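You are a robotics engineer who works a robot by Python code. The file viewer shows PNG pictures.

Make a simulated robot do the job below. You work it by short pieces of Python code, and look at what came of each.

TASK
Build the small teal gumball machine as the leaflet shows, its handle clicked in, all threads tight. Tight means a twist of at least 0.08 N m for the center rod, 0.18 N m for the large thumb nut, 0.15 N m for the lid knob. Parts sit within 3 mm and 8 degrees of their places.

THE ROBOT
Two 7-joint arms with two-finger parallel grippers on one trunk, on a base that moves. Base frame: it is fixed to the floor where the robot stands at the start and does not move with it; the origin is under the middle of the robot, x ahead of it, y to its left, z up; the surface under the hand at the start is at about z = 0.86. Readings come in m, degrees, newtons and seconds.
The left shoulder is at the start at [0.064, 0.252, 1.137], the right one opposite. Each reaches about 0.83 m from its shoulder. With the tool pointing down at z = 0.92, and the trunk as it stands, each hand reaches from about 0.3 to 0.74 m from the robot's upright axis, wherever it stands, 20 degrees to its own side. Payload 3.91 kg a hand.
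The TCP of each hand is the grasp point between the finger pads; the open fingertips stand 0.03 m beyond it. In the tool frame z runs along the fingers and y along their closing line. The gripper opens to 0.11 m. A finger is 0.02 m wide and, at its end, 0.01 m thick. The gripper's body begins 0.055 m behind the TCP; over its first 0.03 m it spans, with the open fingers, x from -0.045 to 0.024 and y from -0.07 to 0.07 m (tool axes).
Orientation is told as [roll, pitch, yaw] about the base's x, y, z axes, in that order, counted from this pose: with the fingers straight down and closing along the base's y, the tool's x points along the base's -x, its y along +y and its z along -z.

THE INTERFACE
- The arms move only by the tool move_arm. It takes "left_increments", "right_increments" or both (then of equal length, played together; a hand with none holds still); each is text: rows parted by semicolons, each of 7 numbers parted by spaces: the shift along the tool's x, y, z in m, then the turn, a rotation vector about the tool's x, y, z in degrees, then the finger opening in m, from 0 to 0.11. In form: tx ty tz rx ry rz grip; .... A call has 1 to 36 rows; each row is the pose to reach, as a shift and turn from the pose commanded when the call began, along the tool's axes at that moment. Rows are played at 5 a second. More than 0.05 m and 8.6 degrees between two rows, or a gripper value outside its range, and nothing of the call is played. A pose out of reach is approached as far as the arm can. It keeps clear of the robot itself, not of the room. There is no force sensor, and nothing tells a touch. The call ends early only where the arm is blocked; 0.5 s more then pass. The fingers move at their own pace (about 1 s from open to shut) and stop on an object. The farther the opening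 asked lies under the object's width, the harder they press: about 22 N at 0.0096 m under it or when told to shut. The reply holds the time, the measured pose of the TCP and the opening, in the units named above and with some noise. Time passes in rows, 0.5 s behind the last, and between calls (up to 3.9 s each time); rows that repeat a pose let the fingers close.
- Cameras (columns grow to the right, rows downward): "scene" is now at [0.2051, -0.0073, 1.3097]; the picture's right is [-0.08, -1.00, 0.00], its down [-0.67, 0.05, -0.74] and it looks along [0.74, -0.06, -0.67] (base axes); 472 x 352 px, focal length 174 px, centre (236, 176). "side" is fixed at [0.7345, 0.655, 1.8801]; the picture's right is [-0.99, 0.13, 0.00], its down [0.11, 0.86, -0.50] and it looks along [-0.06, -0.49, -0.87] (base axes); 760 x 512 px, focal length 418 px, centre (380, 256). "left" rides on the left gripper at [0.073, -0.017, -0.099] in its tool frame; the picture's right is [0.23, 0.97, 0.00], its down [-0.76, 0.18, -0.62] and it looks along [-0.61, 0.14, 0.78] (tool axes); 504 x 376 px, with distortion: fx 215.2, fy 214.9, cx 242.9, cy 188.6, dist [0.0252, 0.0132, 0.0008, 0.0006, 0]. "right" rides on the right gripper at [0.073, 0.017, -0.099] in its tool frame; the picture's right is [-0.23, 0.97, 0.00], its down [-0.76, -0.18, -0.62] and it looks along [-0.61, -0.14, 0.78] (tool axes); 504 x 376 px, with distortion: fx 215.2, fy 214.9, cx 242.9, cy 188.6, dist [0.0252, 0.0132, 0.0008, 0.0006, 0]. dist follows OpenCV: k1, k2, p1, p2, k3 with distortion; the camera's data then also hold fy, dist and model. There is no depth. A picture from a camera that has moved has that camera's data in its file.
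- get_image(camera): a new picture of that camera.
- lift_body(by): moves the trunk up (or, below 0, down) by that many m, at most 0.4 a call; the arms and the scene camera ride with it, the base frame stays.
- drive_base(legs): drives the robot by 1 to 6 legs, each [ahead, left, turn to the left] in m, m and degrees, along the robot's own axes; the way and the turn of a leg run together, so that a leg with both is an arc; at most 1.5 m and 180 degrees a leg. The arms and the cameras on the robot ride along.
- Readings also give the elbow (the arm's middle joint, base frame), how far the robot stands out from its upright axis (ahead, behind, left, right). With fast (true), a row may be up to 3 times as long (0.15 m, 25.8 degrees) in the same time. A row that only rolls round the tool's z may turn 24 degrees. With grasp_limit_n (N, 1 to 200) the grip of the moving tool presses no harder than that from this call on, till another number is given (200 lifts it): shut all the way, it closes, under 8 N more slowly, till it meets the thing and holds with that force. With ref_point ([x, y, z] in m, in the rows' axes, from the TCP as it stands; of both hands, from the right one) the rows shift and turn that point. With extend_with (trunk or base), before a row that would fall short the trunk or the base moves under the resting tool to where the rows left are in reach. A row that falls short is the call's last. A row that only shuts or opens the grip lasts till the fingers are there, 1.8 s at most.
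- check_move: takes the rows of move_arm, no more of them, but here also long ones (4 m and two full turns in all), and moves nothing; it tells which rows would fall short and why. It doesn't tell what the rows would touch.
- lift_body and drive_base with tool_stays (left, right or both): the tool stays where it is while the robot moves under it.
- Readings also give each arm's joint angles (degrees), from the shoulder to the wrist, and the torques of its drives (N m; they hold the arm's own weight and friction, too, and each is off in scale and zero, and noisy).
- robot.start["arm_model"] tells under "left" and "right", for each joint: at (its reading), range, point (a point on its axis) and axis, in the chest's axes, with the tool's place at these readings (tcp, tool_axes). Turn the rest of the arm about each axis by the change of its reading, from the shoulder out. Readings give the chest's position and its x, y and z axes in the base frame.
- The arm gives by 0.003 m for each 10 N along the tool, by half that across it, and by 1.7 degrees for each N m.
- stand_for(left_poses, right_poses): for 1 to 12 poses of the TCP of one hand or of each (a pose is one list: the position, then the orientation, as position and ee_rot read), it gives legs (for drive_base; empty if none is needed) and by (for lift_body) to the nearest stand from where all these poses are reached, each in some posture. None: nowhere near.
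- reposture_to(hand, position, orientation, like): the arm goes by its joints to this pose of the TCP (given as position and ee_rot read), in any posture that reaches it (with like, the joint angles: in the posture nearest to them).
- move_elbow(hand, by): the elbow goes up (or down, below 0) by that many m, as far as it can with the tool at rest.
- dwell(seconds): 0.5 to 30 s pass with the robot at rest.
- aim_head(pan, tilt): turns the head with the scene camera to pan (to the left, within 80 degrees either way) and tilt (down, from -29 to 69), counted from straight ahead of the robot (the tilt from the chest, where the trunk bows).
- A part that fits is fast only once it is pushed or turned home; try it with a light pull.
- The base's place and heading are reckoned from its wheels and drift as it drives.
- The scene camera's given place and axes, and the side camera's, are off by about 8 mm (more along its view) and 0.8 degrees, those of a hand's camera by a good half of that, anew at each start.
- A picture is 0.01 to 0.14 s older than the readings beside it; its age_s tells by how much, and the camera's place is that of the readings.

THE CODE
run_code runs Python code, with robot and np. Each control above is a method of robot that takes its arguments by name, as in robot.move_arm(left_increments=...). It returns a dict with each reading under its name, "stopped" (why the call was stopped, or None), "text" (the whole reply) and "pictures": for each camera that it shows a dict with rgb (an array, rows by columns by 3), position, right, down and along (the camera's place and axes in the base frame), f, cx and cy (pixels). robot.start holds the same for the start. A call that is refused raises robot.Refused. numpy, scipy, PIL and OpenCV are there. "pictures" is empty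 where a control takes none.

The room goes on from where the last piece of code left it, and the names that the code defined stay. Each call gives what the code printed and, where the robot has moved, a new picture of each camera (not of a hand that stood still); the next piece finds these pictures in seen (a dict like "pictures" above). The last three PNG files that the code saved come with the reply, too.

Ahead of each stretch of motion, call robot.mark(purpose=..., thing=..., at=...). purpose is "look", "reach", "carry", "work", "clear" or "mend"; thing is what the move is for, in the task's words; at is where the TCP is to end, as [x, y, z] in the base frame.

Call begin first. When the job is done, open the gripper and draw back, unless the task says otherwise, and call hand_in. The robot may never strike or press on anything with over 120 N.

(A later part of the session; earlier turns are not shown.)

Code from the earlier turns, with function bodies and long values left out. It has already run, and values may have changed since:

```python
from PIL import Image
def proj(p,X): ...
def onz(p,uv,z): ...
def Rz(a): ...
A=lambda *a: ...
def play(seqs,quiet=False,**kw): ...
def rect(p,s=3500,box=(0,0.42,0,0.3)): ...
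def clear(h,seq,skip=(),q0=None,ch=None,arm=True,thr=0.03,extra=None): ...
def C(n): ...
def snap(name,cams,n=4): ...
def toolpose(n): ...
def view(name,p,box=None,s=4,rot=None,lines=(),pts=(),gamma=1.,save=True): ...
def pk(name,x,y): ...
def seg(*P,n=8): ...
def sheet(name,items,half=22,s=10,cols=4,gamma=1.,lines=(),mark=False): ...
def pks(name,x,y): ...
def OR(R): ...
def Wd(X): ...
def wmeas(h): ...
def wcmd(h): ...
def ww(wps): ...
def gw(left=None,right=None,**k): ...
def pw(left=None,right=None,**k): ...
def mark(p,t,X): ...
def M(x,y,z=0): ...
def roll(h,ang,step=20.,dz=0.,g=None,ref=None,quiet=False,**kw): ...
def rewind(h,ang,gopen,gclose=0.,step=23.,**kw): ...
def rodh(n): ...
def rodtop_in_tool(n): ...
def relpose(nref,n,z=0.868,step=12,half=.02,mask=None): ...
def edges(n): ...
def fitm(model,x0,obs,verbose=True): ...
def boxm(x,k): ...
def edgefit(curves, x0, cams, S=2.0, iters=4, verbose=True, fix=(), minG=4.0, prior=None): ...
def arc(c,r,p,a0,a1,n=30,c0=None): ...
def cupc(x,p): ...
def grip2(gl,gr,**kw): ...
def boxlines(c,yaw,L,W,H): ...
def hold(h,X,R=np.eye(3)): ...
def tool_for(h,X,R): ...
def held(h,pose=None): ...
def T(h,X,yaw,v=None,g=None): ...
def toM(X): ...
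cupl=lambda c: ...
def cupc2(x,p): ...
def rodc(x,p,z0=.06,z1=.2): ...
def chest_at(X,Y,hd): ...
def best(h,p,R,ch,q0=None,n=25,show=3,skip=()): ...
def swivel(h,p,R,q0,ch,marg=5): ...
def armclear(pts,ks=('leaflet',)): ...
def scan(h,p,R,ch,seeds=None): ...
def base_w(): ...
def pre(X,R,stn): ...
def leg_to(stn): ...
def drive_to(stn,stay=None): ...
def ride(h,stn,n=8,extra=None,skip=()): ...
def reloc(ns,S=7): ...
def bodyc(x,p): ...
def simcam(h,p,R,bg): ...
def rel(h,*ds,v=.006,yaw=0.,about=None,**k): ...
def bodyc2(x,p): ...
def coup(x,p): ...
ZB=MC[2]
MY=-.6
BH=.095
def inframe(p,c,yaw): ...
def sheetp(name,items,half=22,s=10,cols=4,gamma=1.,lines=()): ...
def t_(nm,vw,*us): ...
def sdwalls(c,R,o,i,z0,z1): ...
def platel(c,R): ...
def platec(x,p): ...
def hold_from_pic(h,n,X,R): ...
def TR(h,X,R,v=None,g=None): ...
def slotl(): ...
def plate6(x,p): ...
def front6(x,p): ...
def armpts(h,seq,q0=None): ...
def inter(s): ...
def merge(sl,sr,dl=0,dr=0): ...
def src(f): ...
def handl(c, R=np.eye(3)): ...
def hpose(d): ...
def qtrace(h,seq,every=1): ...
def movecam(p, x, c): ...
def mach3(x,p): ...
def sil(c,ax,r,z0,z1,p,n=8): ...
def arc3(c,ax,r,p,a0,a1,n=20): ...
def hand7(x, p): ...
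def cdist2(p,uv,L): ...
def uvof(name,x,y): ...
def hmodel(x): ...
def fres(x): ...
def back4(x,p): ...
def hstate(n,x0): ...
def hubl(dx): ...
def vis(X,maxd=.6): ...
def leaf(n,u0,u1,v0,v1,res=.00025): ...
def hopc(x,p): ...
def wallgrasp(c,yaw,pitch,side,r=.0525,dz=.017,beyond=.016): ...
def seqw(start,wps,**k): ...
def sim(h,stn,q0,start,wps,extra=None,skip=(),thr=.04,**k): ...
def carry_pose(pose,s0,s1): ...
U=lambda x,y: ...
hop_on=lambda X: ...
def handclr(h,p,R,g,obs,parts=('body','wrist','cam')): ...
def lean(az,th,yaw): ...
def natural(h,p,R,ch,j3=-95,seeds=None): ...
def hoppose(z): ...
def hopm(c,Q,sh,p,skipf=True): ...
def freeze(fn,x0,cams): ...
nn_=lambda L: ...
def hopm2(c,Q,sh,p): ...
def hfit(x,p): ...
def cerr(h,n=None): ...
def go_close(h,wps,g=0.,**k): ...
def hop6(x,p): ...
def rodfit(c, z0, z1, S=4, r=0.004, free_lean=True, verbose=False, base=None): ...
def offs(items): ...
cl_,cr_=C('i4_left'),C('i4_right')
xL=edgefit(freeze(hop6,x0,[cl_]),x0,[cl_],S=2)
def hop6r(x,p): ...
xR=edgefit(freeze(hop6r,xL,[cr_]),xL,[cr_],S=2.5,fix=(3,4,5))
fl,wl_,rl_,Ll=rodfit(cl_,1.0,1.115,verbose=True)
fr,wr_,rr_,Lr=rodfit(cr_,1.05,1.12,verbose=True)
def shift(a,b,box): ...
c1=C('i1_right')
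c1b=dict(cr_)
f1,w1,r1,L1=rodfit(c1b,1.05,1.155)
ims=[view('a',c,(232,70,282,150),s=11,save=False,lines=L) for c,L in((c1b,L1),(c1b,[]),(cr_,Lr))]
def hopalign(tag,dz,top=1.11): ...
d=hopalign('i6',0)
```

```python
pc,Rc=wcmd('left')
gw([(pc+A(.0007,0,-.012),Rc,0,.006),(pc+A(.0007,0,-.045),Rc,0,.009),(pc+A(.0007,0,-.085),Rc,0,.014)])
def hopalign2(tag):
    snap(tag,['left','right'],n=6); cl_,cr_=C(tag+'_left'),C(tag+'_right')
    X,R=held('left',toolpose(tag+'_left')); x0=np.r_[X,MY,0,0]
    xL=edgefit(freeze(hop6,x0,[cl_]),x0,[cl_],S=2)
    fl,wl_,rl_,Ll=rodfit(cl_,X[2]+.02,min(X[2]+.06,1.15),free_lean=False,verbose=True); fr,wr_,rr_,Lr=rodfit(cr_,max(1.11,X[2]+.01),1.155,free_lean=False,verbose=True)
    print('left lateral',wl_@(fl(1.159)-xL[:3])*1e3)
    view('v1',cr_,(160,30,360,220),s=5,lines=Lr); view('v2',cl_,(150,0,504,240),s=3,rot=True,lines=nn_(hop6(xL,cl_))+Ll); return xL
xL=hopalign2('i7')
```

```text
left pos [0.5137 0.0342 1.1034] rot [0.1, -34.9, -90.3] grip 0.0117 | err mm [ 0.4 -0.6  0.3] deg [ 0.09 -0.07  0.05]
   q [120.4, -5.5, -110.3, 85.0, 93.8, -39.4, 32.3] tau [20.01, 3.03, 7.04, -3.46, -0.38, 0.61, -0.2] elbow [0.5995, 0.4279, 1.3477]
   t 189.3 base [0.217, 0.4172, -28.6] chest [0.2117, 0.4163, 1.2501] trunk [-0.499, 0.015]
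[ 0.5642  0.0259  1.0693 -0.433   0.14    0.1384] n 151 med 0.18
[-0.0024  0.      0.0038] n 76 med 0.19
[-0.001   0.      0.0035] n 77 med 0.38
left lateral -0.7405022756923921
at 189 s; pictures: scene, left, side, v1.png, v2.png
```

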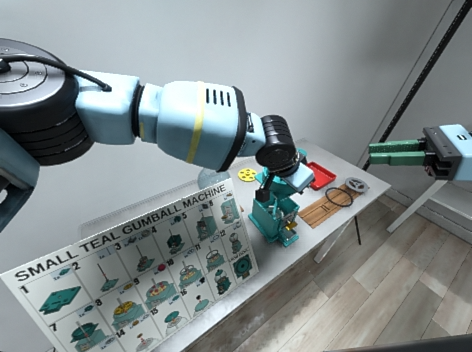

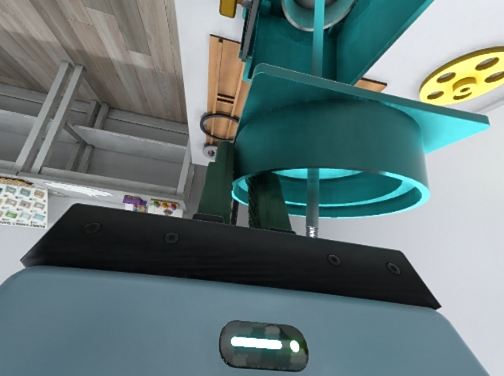

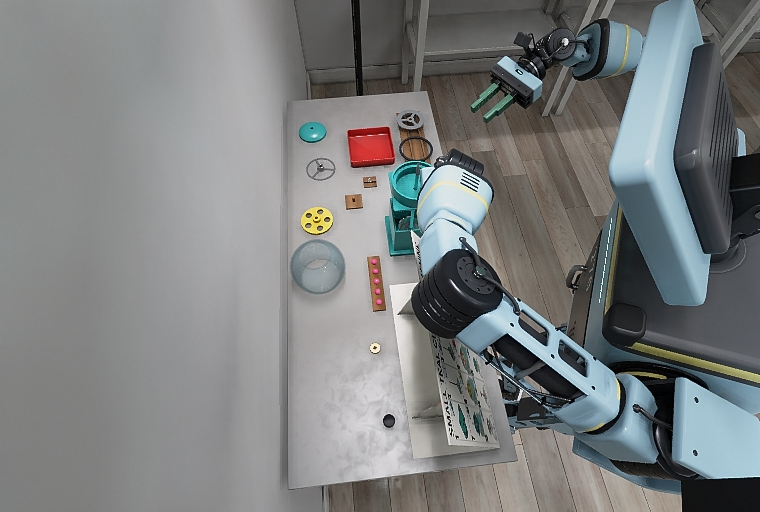

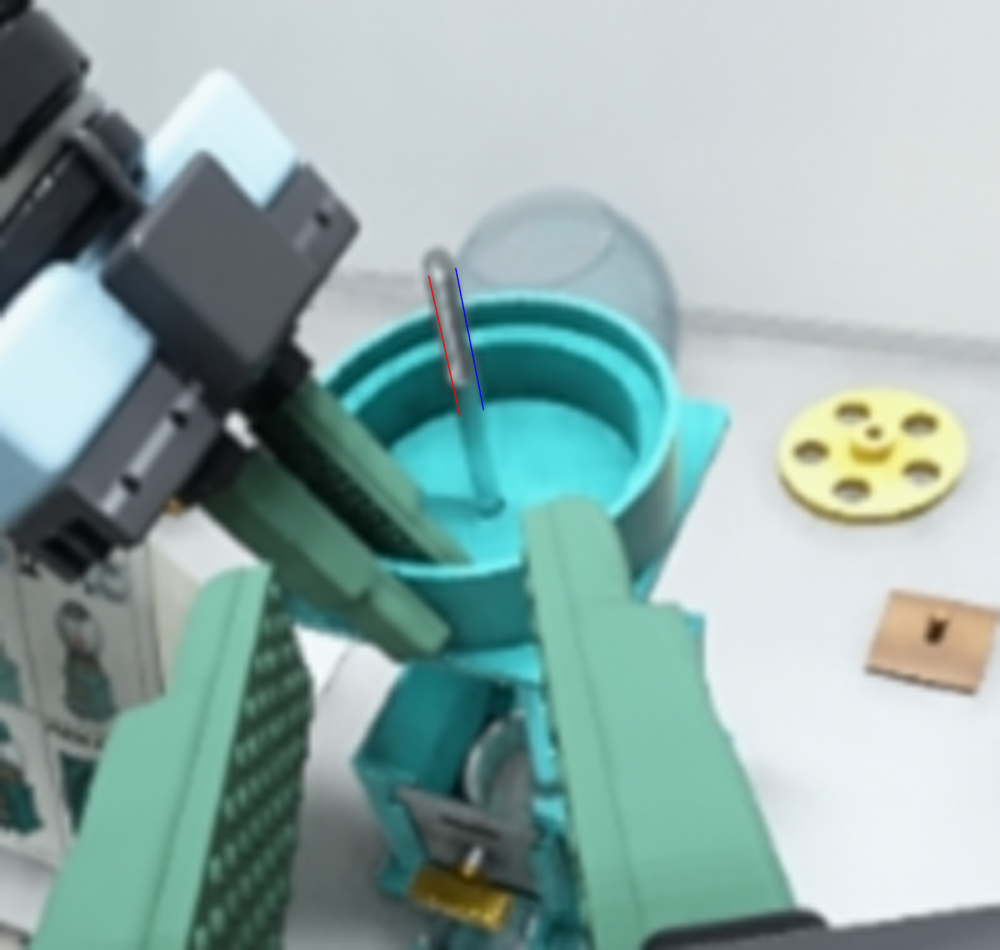

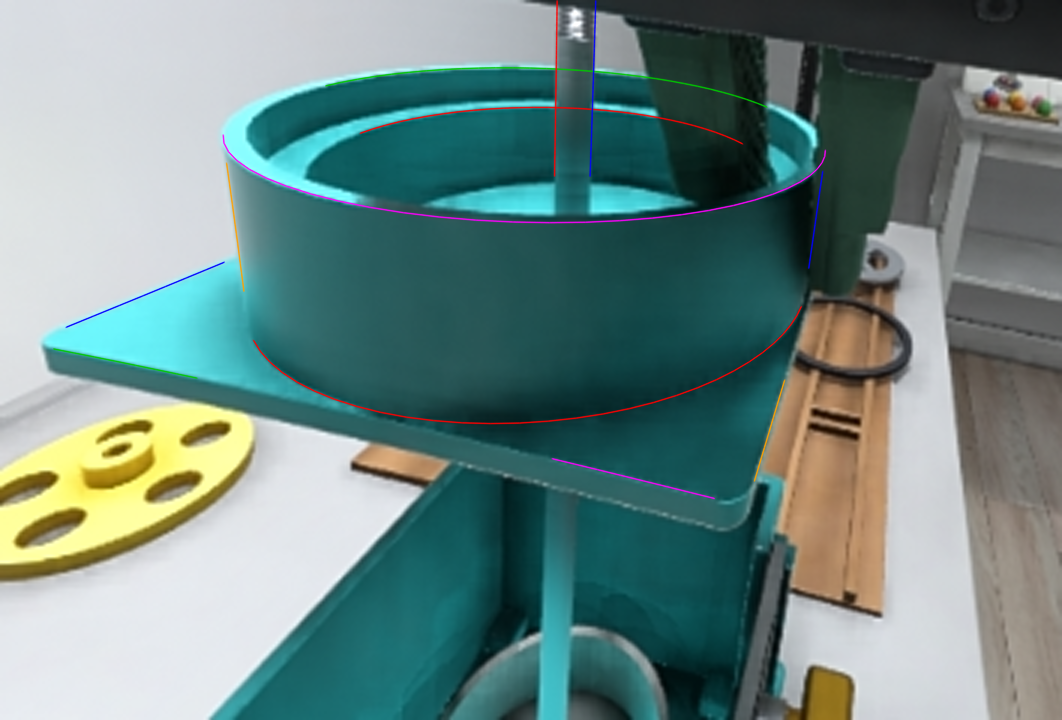

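```python
pc,Rc=wcmd('left'); dz=xL[2]-.991
s=pw([(pc+A(-.0008,.0003,-.02),Rc,0,.012),(pc+A(-.0008,.0003,-dz),Rc,0,.014)]); clear('left',s['left']+[(s['left'][-1][0]-A(0,0,.015),)+s['left'][-1][1:]],thr=.05)
play(s)
xL=hopalign2('i8')
def body5(x,p):
    c=M(*x[:3]); R=Rz(MY+x[3]); f=lambda a,b,z:c+R@A(a,b,z); o,H=.055,.095
    return [seg(f(-o,o,.03),f(-o,o,.075),n=20),seg(f(o,o,.035),f(o,o,.075),n=20),seg(f(-.03,o,0),f(.05,o,0),n=20)]
view('v3','i8_left',(150,0,504,240),s=4,rot=True,lines=boxlines(M(0,0,0),MY,.11,.11,BH))
```

```text
left 9 rows; near: {'finger-mbody': (9, 8), 'finger-guide': (11, 8), 'body-rod': (16, 0), 'cam-leaflet': (28, 8), 'finger-rod': (32, 0), 'finger-handle': (35, 8), 'fore-leaflet': (40, 8), 'wrist-leaflet': (47, 8), 'wrist-rod': (50, 5)} q [ 113.   -9. -119.   83.   83.  -32.   40.]
left pos [0.5123 0.0341 1.0245] rot [0.1, -34.9, -90.3] grip 0.0117 | err mm [-0.2 -1.  -0.3] deg [ 0.09 -0.07  0.05]
   q [115.1, -8.6, -118.1, 84.2, 84.8, -32.1, 39.6] tau [19.62, 1.56, 6.83, -3.44, -0.29, 0.53, -0.23] elbow [0.5928, 0.4096, 1.3136]
   t 191.2 base [0.217, 0.4172, -28.6] chest [0.2121, 0.4161, 1.2496] trunk [-0.499, 0.015]
[ 0.5625  0.0263  0.9914 -0.517   0.1429  0.0713] n 148 med 0.17
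[-0.0025  0.      0.0039] n 77 med 0.16
[-0.     0.     0.004] n 72 med 0.06
left lateral 0.506223248452633
at 191 s; pictures: scene, left, side, v1.png, v2.png, v3.png
```

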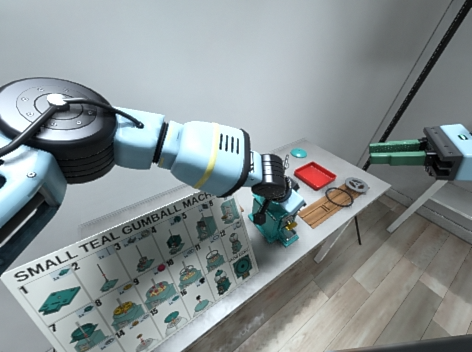

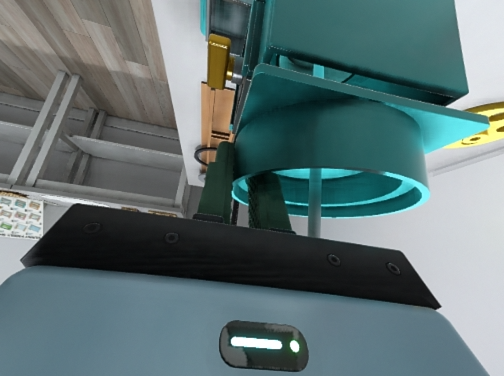

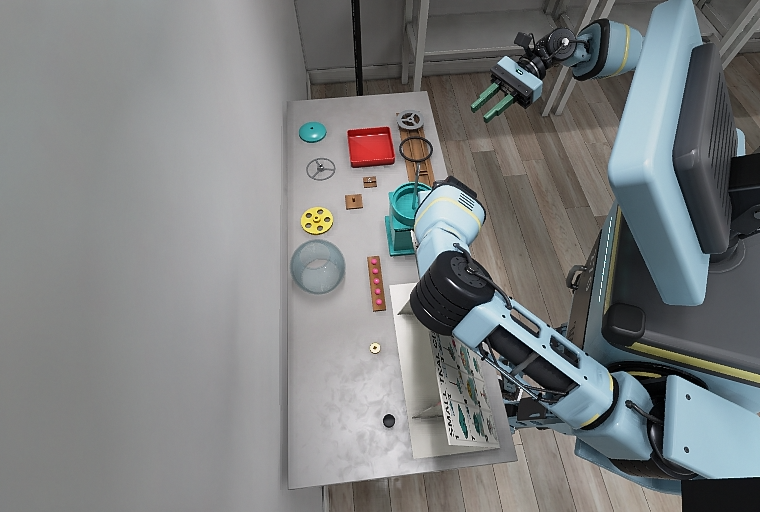

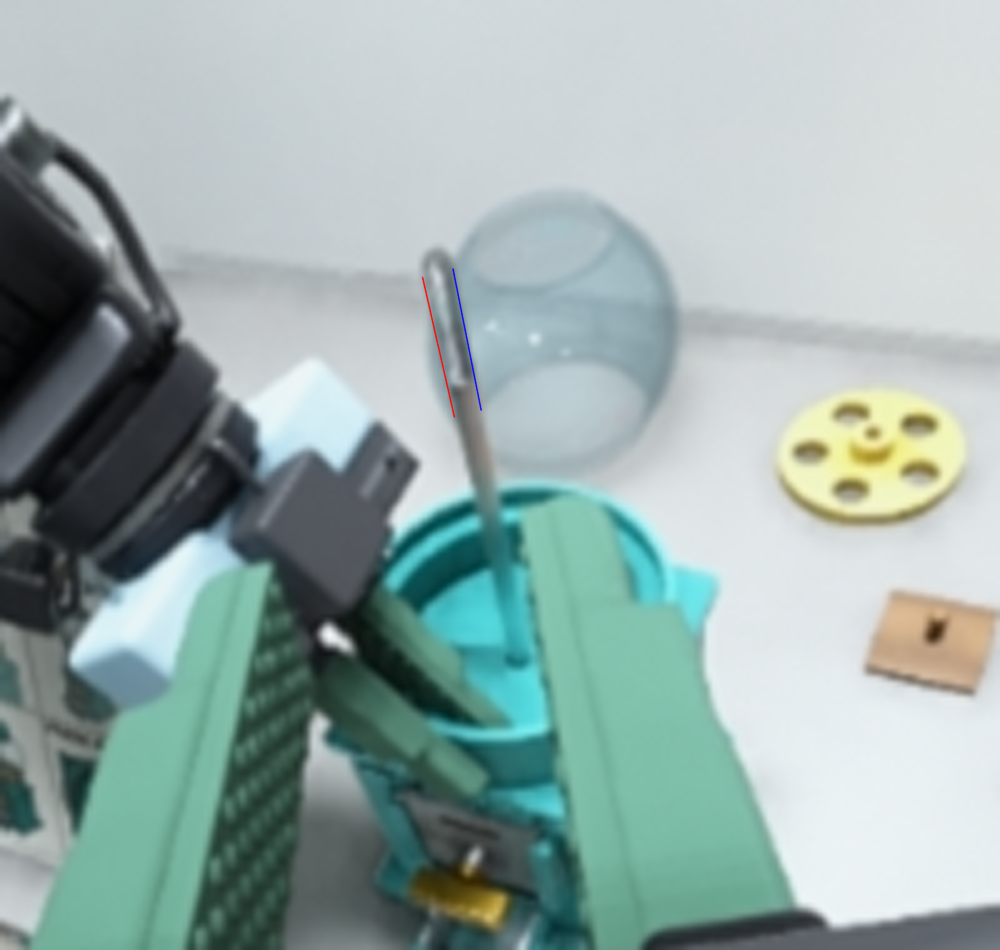

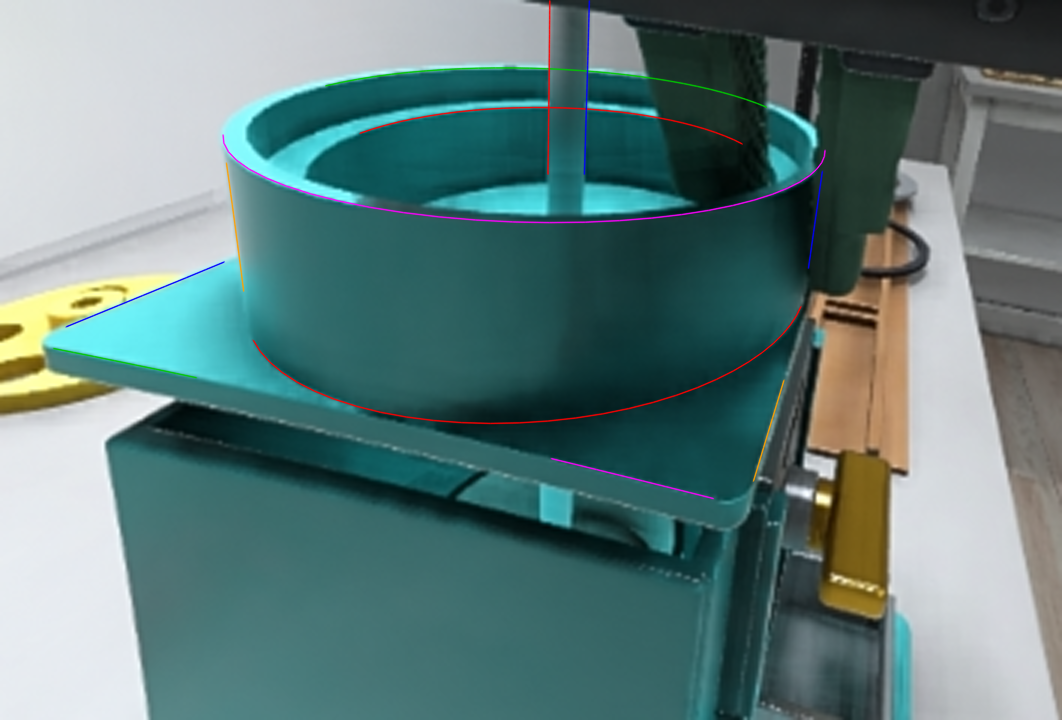

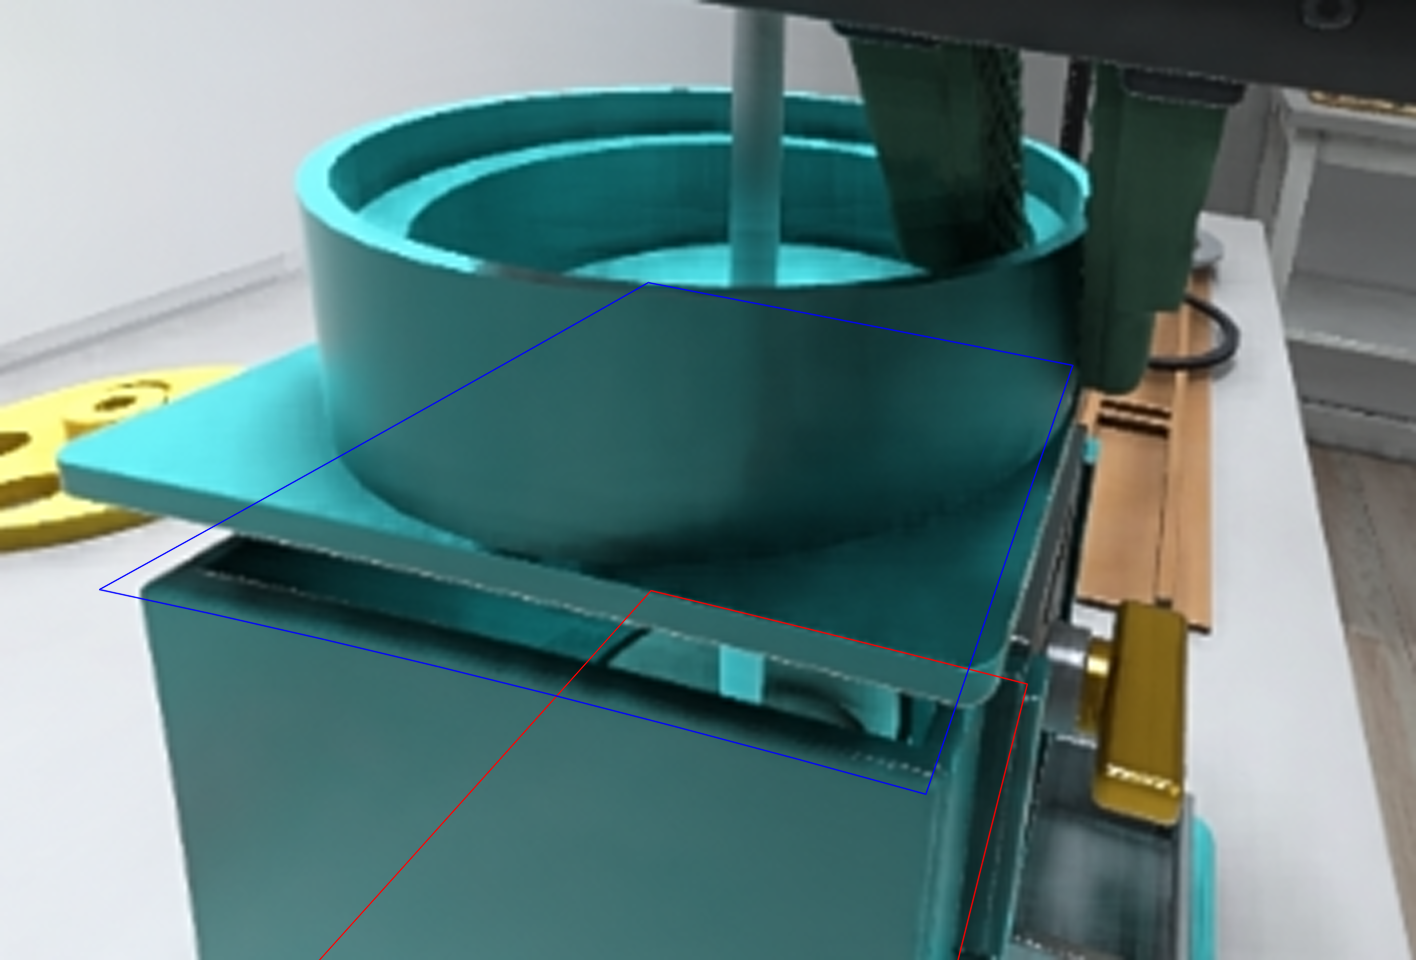

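```python
def body6(x,p):
    c=A(*x[:3]); R=Rz(x[3]); f=lambda a,b,z:c+R@A(a,b,z); o,i=.055,.0504
    return [seg(f(o,o,-.004),f(o,o,-.05),n=25),seg(f(o,o-.002,0),f(o,o-.014,0),n=8),seg(f(.045,i,0),f(-.045,i,0),n=40),seg(f(.05,o,0),f(.0,o,0),n=20),seg(f(-o,o,-.004),f(-o,o,-.025),n=12),seg(f(i,i-.002,0),f(i,i-.009,0),n=5)]
c8=C('i8_left'); xb0=np.r_[xL[0],xL[1],ZB+BH,MY]
xb=edgefit(body6,xb0,[c8],S=3,fix=(2,)); xb2=edgefit(body6,xb,[c8],S=1.5)
print('hopper',xL[:4],'diff mm',(xb-xL[:4])[:3]*1e3,(xb2-xL[:4])[:3]*1e3)
view('v3',c8,(230,0,504,150),s=5,rot=True,lines=body6(xb2,c8),gamma=.7)
```

```text
[ 0.561   0.0271  0.9708 -0.9351] n 98 med 0.16
[ 0.5611  0.027   0.9707 -0.845 ] n 101 med 0.18
hopper [ 0.5625  0.0263  0.9914 -0.517 ] diff mm [ -1.5032   0.7616 -20.605 ] [ -1.3765   0.6511 -20.7532]
at 191 s; pictures: v3.png
```

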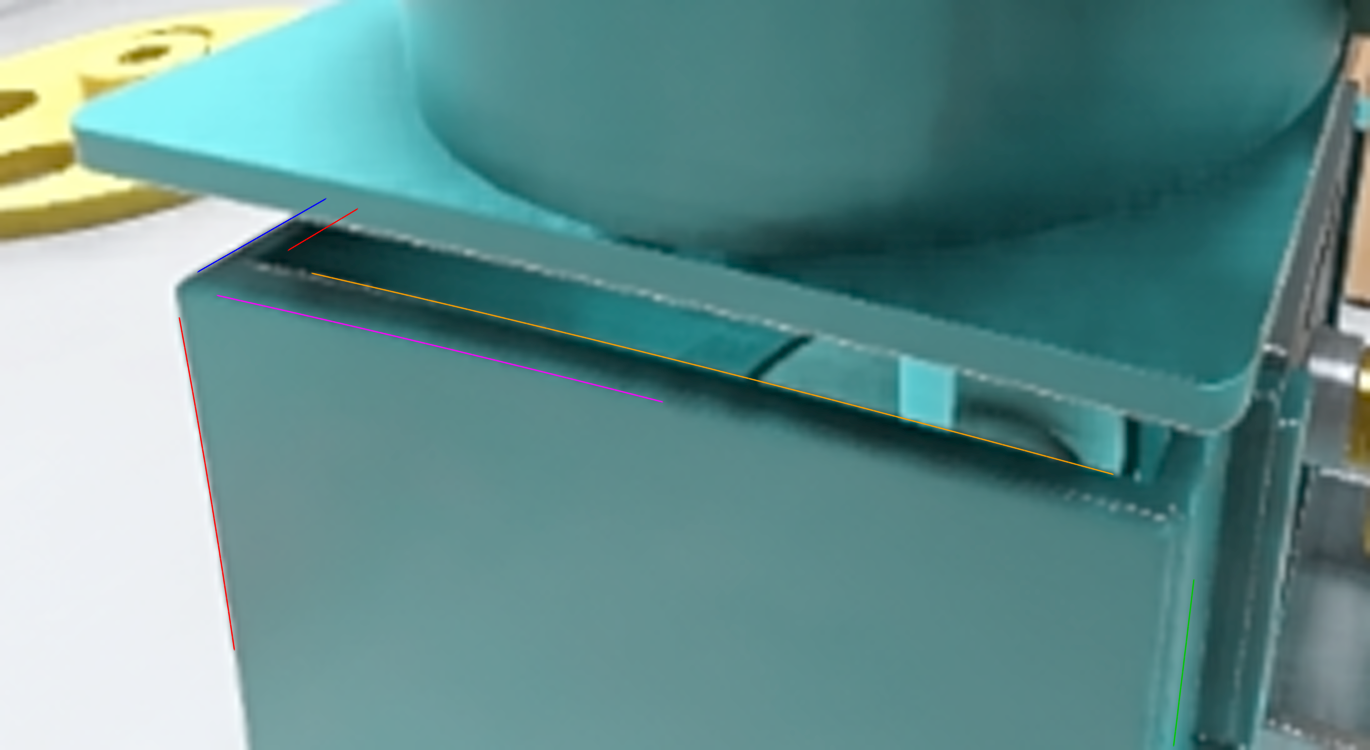

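```python
rel('left',A(-.0006,.0003,-.006),A(-.0006,.0003,-.0158),v=.0035,yaw=-.3,about=xL[:3])
snap('i9',['left','right'],n=6); c9=C('i9_left')
X,R=held('left',toolpose('i9_left')); x0=np.r_[X,MY,0,0]; xL9=edgefit(freeze(hop6,x0,[c9]),x0,[c9],S=2)
def body7(x,p): L=body6(x,p); f=lambda a,b,z:A(*x[:3])+Rz(x[3])@A(a,b,z); return [seg(f(.055,.055,-.006),f(.055,.055,-.05),n=25),seg(f(-.055,.055,-.008),f(-.055,.055,-.03),n=12)]
view('v3',c9,(200,0,504,170),s=5,rot=True,lines=body6(xb2,c9),gamma=.7)
```

```text
left pos [0.5115 0.0342 1.0104] rot [0.1, -35.0, -90.5] grip 0.0117 | err mm [-0.5 -1.5  1.4] deg [-0.01 -0.07  0.15]
   q [113.5, -9.0, -119.1, 83.7, 82.4, -31.2, 41.1] tau [19.03, 1.27, 5.91, -2.7, -0.23, 0.31, -0.09] elbow [0.5947, 0.4066, 1.3003]
   t 192.7 base [0.217, 0.4172, -28.6] chest [0.2121, 0.4161, 1.2496] trunk [-0.499, 0.015]
[ 0.5632  0.0273  0.9761 -0.5075  0.1316 -0.0452] n 147 med 0.18
at 193 s; pictures: scene, left, side, v3.png
```

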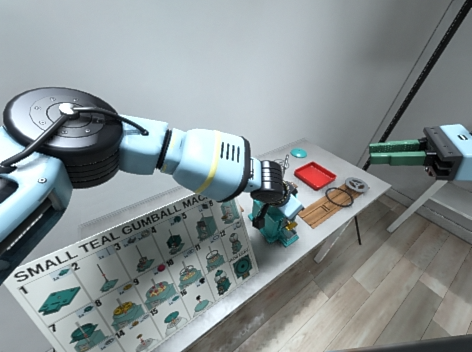

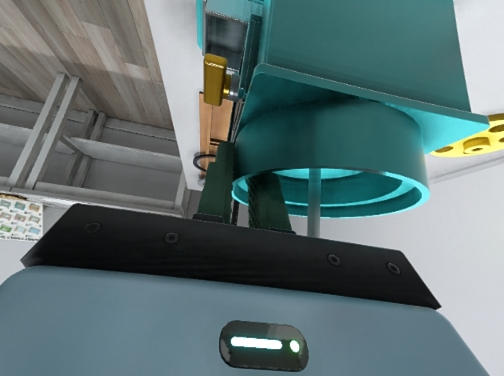

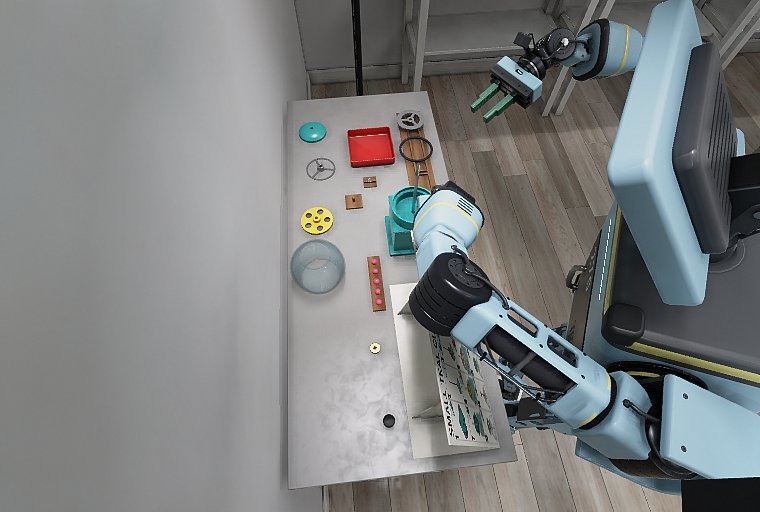

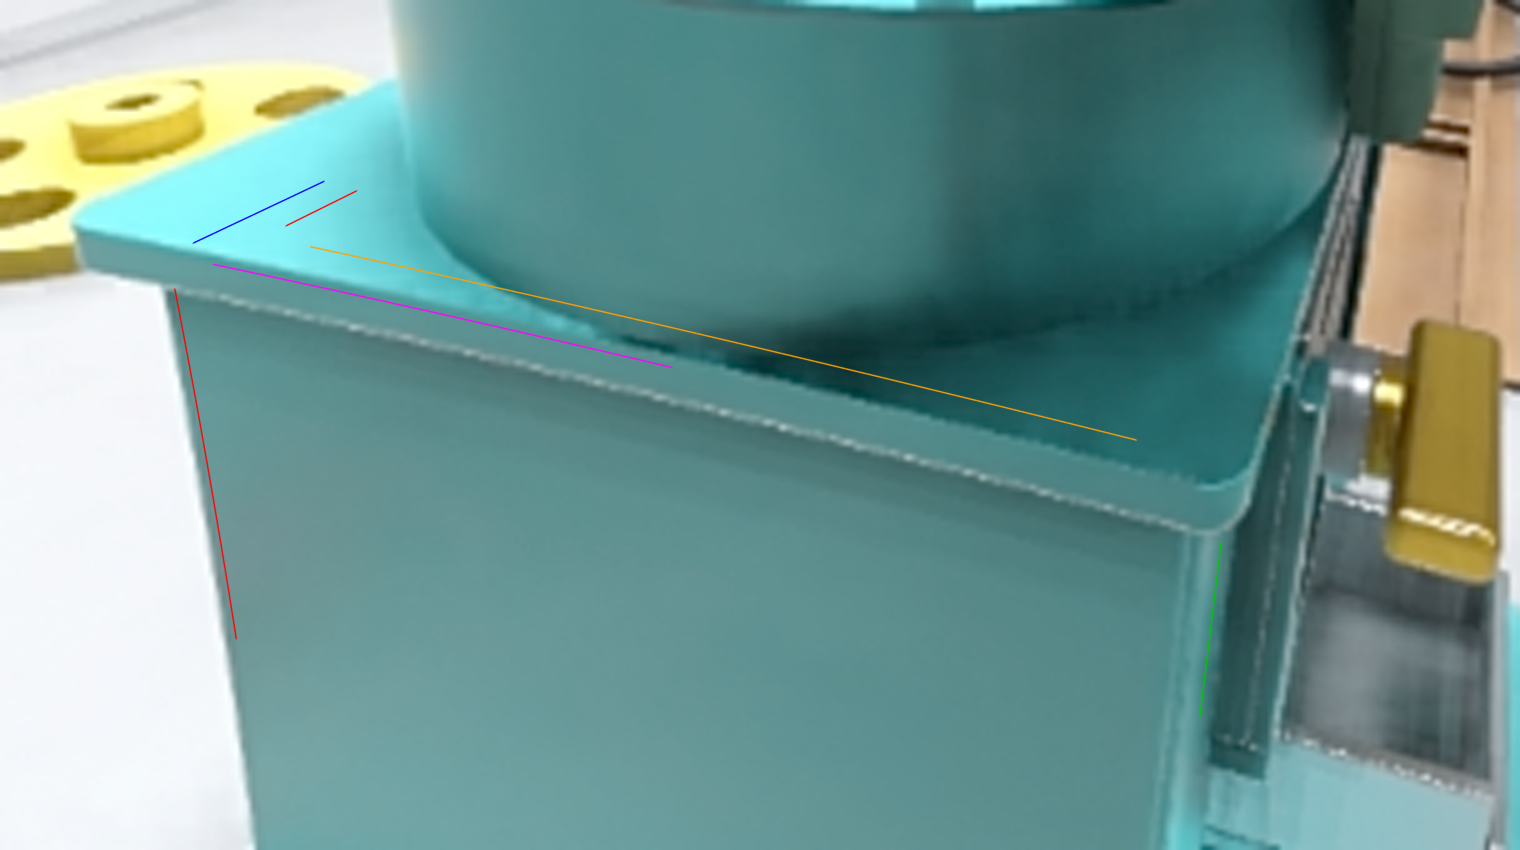

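```python
WC=A(.8233,-.0507,.868); SC=A(.8036,-.251,.868)
print(vis(WC,.42)); print(vis(SC,.45))
sheet('v1',[(n,WC) for n in ('i4_left','i6_left','i0_left','i7_left','i8_right','c0_right')],half=48,s=5,cols=3,gamma=1.2)
sheet('v2',[(n,SC) for n in ('h1_right','i0_right','i1_right','i0_left','a1_right','h7_side')],half=40,s=6,cols=3,gamma=1.2)
```

```text
[(0.23, 'c1_right'), (0.27, 'c0_right'), (0.39, 'c3_right'), (0.39, 'c4_right'), (0.41, 'a2_right'), (0.41, 'a3_right')]
[(0.37, 'h1_right'), (0.42, 'a2_right'), (0.42, 'a3_right')]
at 193 s; pictures: v1.png, v2.png
```

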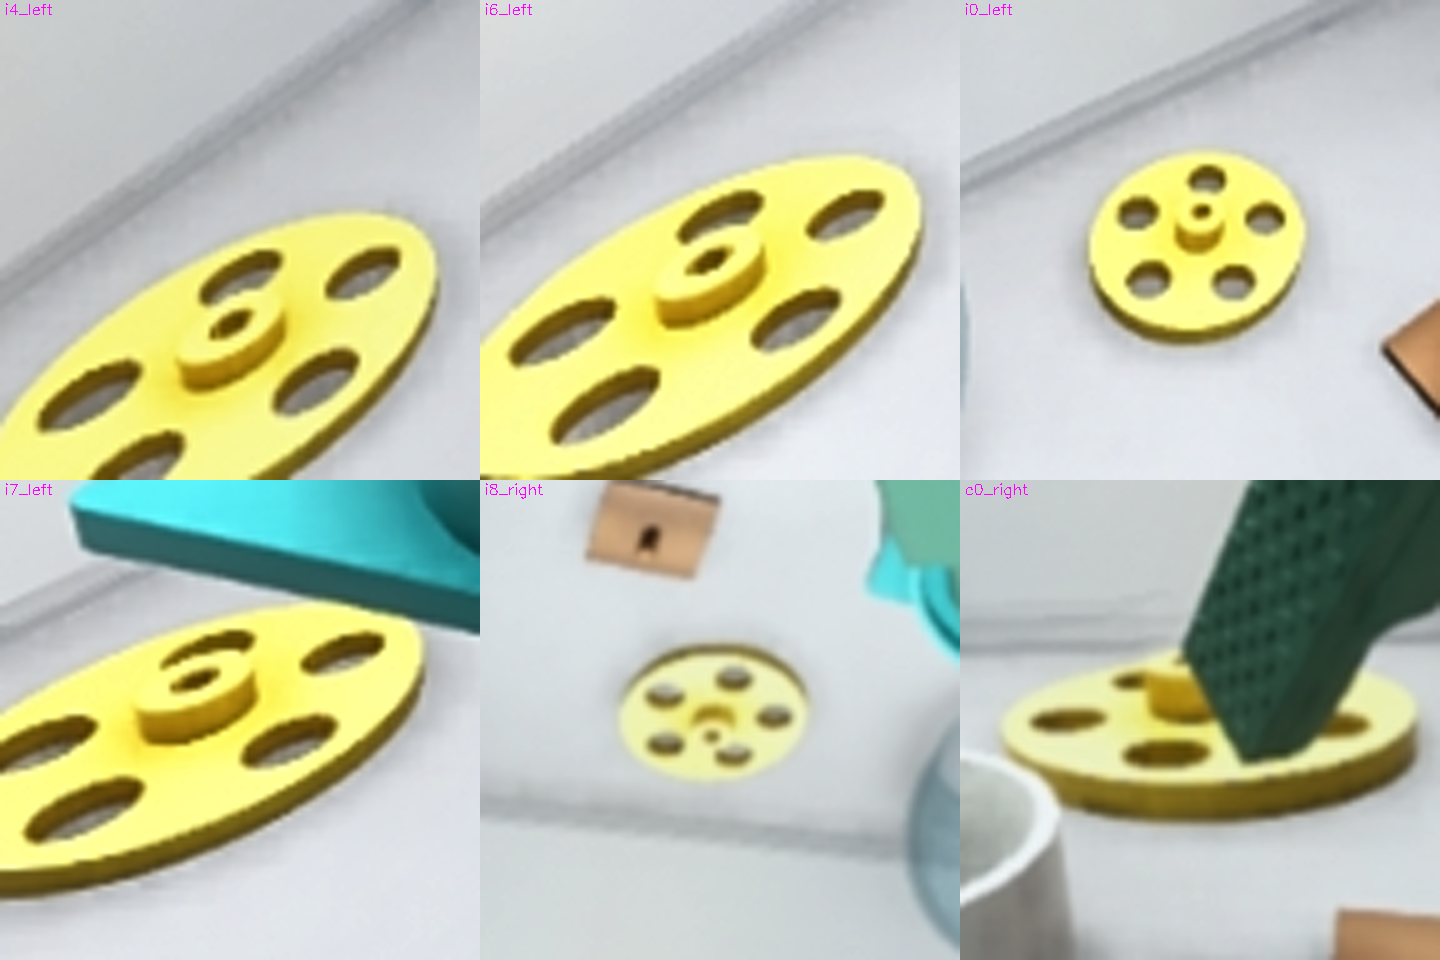

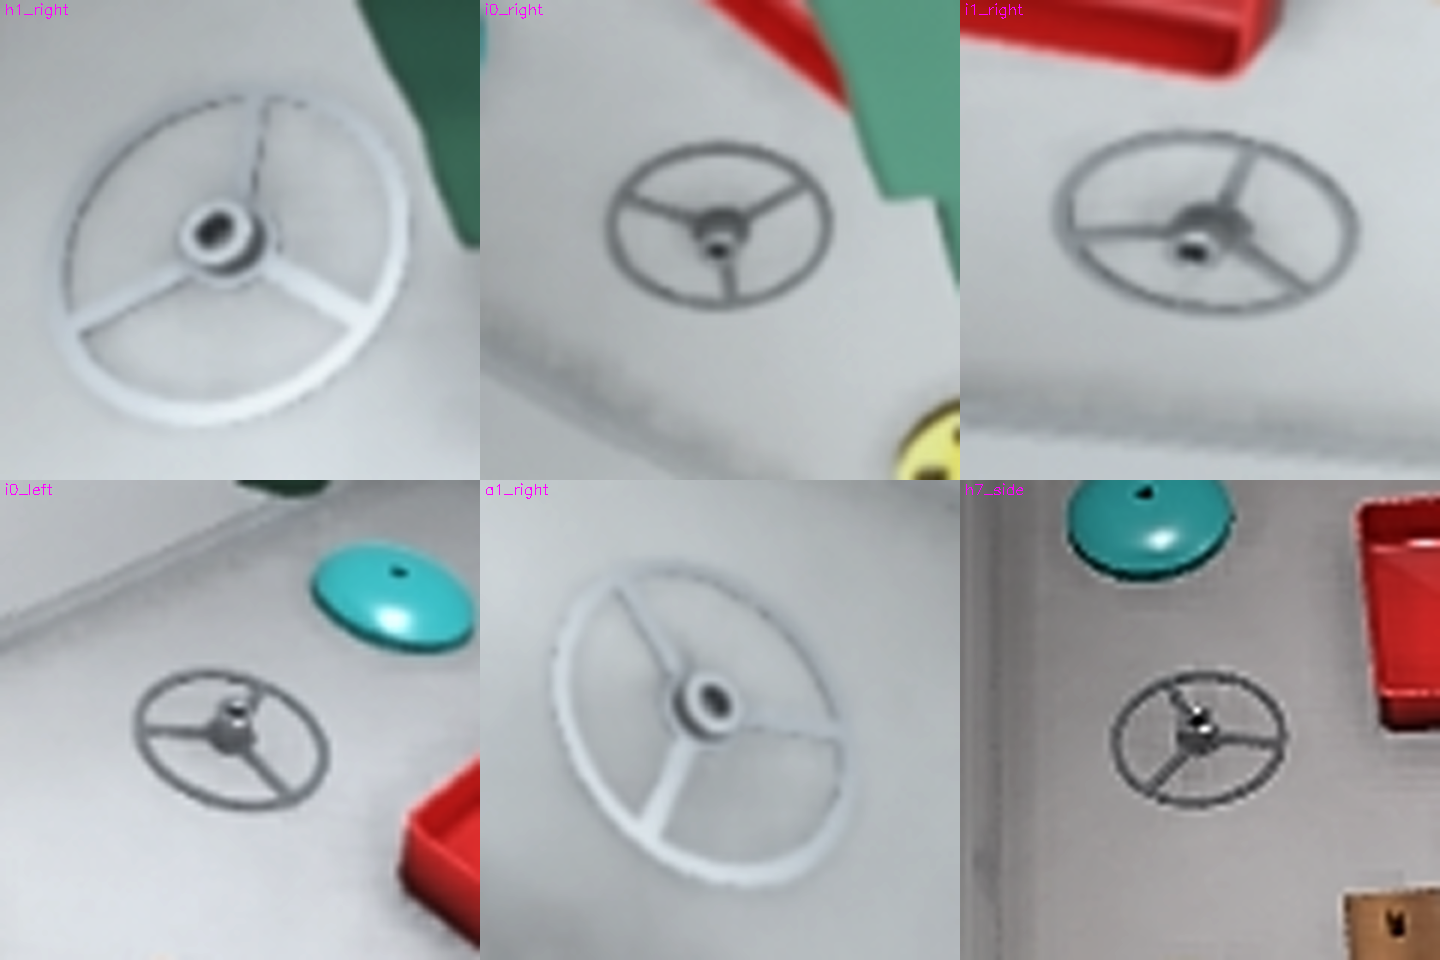

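```python
def wheelm(c,Q,sh,p):
    R_,t,rp,rho,rb,hb,rh=sh; f=lambda u,v,z:c+Q@A(u,v,z); ax=Q[:,2]; ar=lambda cc_,r,a0,a1,n=24:arc3(cc_,ax,r,p,a0,a1,n)
    e=Q.T@(p['position']-c); dd=np.hypot(e[0],e[1])
    L=[ar(f(0,0,0),R_,0,360,70),ar(f(0,0,-t),R_,-50,50) if dd>.1 else None]
    for k in range(5): a=np.radians(72*k); L.append(ar(f(rp*np.cos(a),rp*np.sin(a),0),rho,0,360,20))
    L+=[ar(f(0,0,hb),rb,-70,70,12),ar(f(0,0,0),rb,-70,70,12),ar(f(0,0,hb),rh,0,360,14)]
    return L
cams=[C(n) for n in('i4_left','i0_left','i8_right','c0_right','h7_side','i7_left')]
for a in (0,):
    P=np.array([onz(cams[1],pk('v11',*u)[1],.8675) for u in ((1207-960,179),(1265-960,218),(1233-960,282),(1148-960,280),(1137-960,212))]) if False else None
sheet('w',[(n,WC) for n in ('i4_left','i6_left','i0_left','i7_left','i8_right','c0_right')],half=48,s=5,cols=3)
P=np.array([onz(*pks('w',*u),.8675) for u in ((1207,179),(1265,218),(1233,282),(1148,280),(1137,212))]); c_=P.mean(0); print(c_,np.linalg.norm(P-c_,axis=1),np.degrees(np.arctan2(*(P-c_)[:,[1,0]].T))%72)
def wfit(x,p):
    i=[id(c) for c in cams].index(id(p)); off=np.r_[np.zeros(2),x[11:]].reshape(-1,2)[i]
    return wheelm(x[:3]+A(off[0],off[1],0),Rz(x[3]),x[4:11],p)
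a0=np.median(np.degrees(np.arctan2(*(P-c_)[:,[1,0]].T))%72)
x0=np.r_[c_[0],c_[1],.8675,a0,.045,.008,.029,.008,.0105,.01,.0045,np.zeros(10)]
xw=edgefit(freeze(wfit,x0,cams),x0,cams,S=3,fix=(2,)); print(np.round(xw[4:11]*1e3,1))
ims=[]
for c in cams:
    u=np.round(proj(c,WC)).astype(int); u=np.clip(u,48,A(c['rgb'].shape[1]-48,999)).astype(int); ims.append(view('a',c,(u[0]-48,u[1]-48,u[0]+48,u[1]+48),s=5,lines=nn_(wfit(xw,c)),save=False))
Image.fromarray(np.concatenate([np.concatenate(ims[:3],1),np.concatenate(ims[3:],1)],0)).save('v1.png')
Image.fromarray(rect(C('l2_left'),7000,(.07,.28,.11,.2))).save('v2.png')
Image.fromarray(rect(C('s0_left'),7000,(.07,.28,.11,.21))).save('v3.png')
```

```text
[ 0.8248 -0.0514  0.8675] [0.0301 0.0302 0.03   0.0304 0.0303] [32.2999 32.0443 32.3758 32.5439 31.7104]
[ 0.8259 -0.0524  0.8675 32.3197  0.0463  0.0086  0.03    0.009   0.0108  0.0116  0.004  -0.0011  0.0009  0.0008  0.002   0.0025  0.0025  0.0004  0.0008
 -0.0022  0.0007] n 1234 med 0.09
[46.3  8.6 30.   9.  10.8 11.6  4. ]
at 193 s; pictures: v1.png, v2.png, v3.png
```

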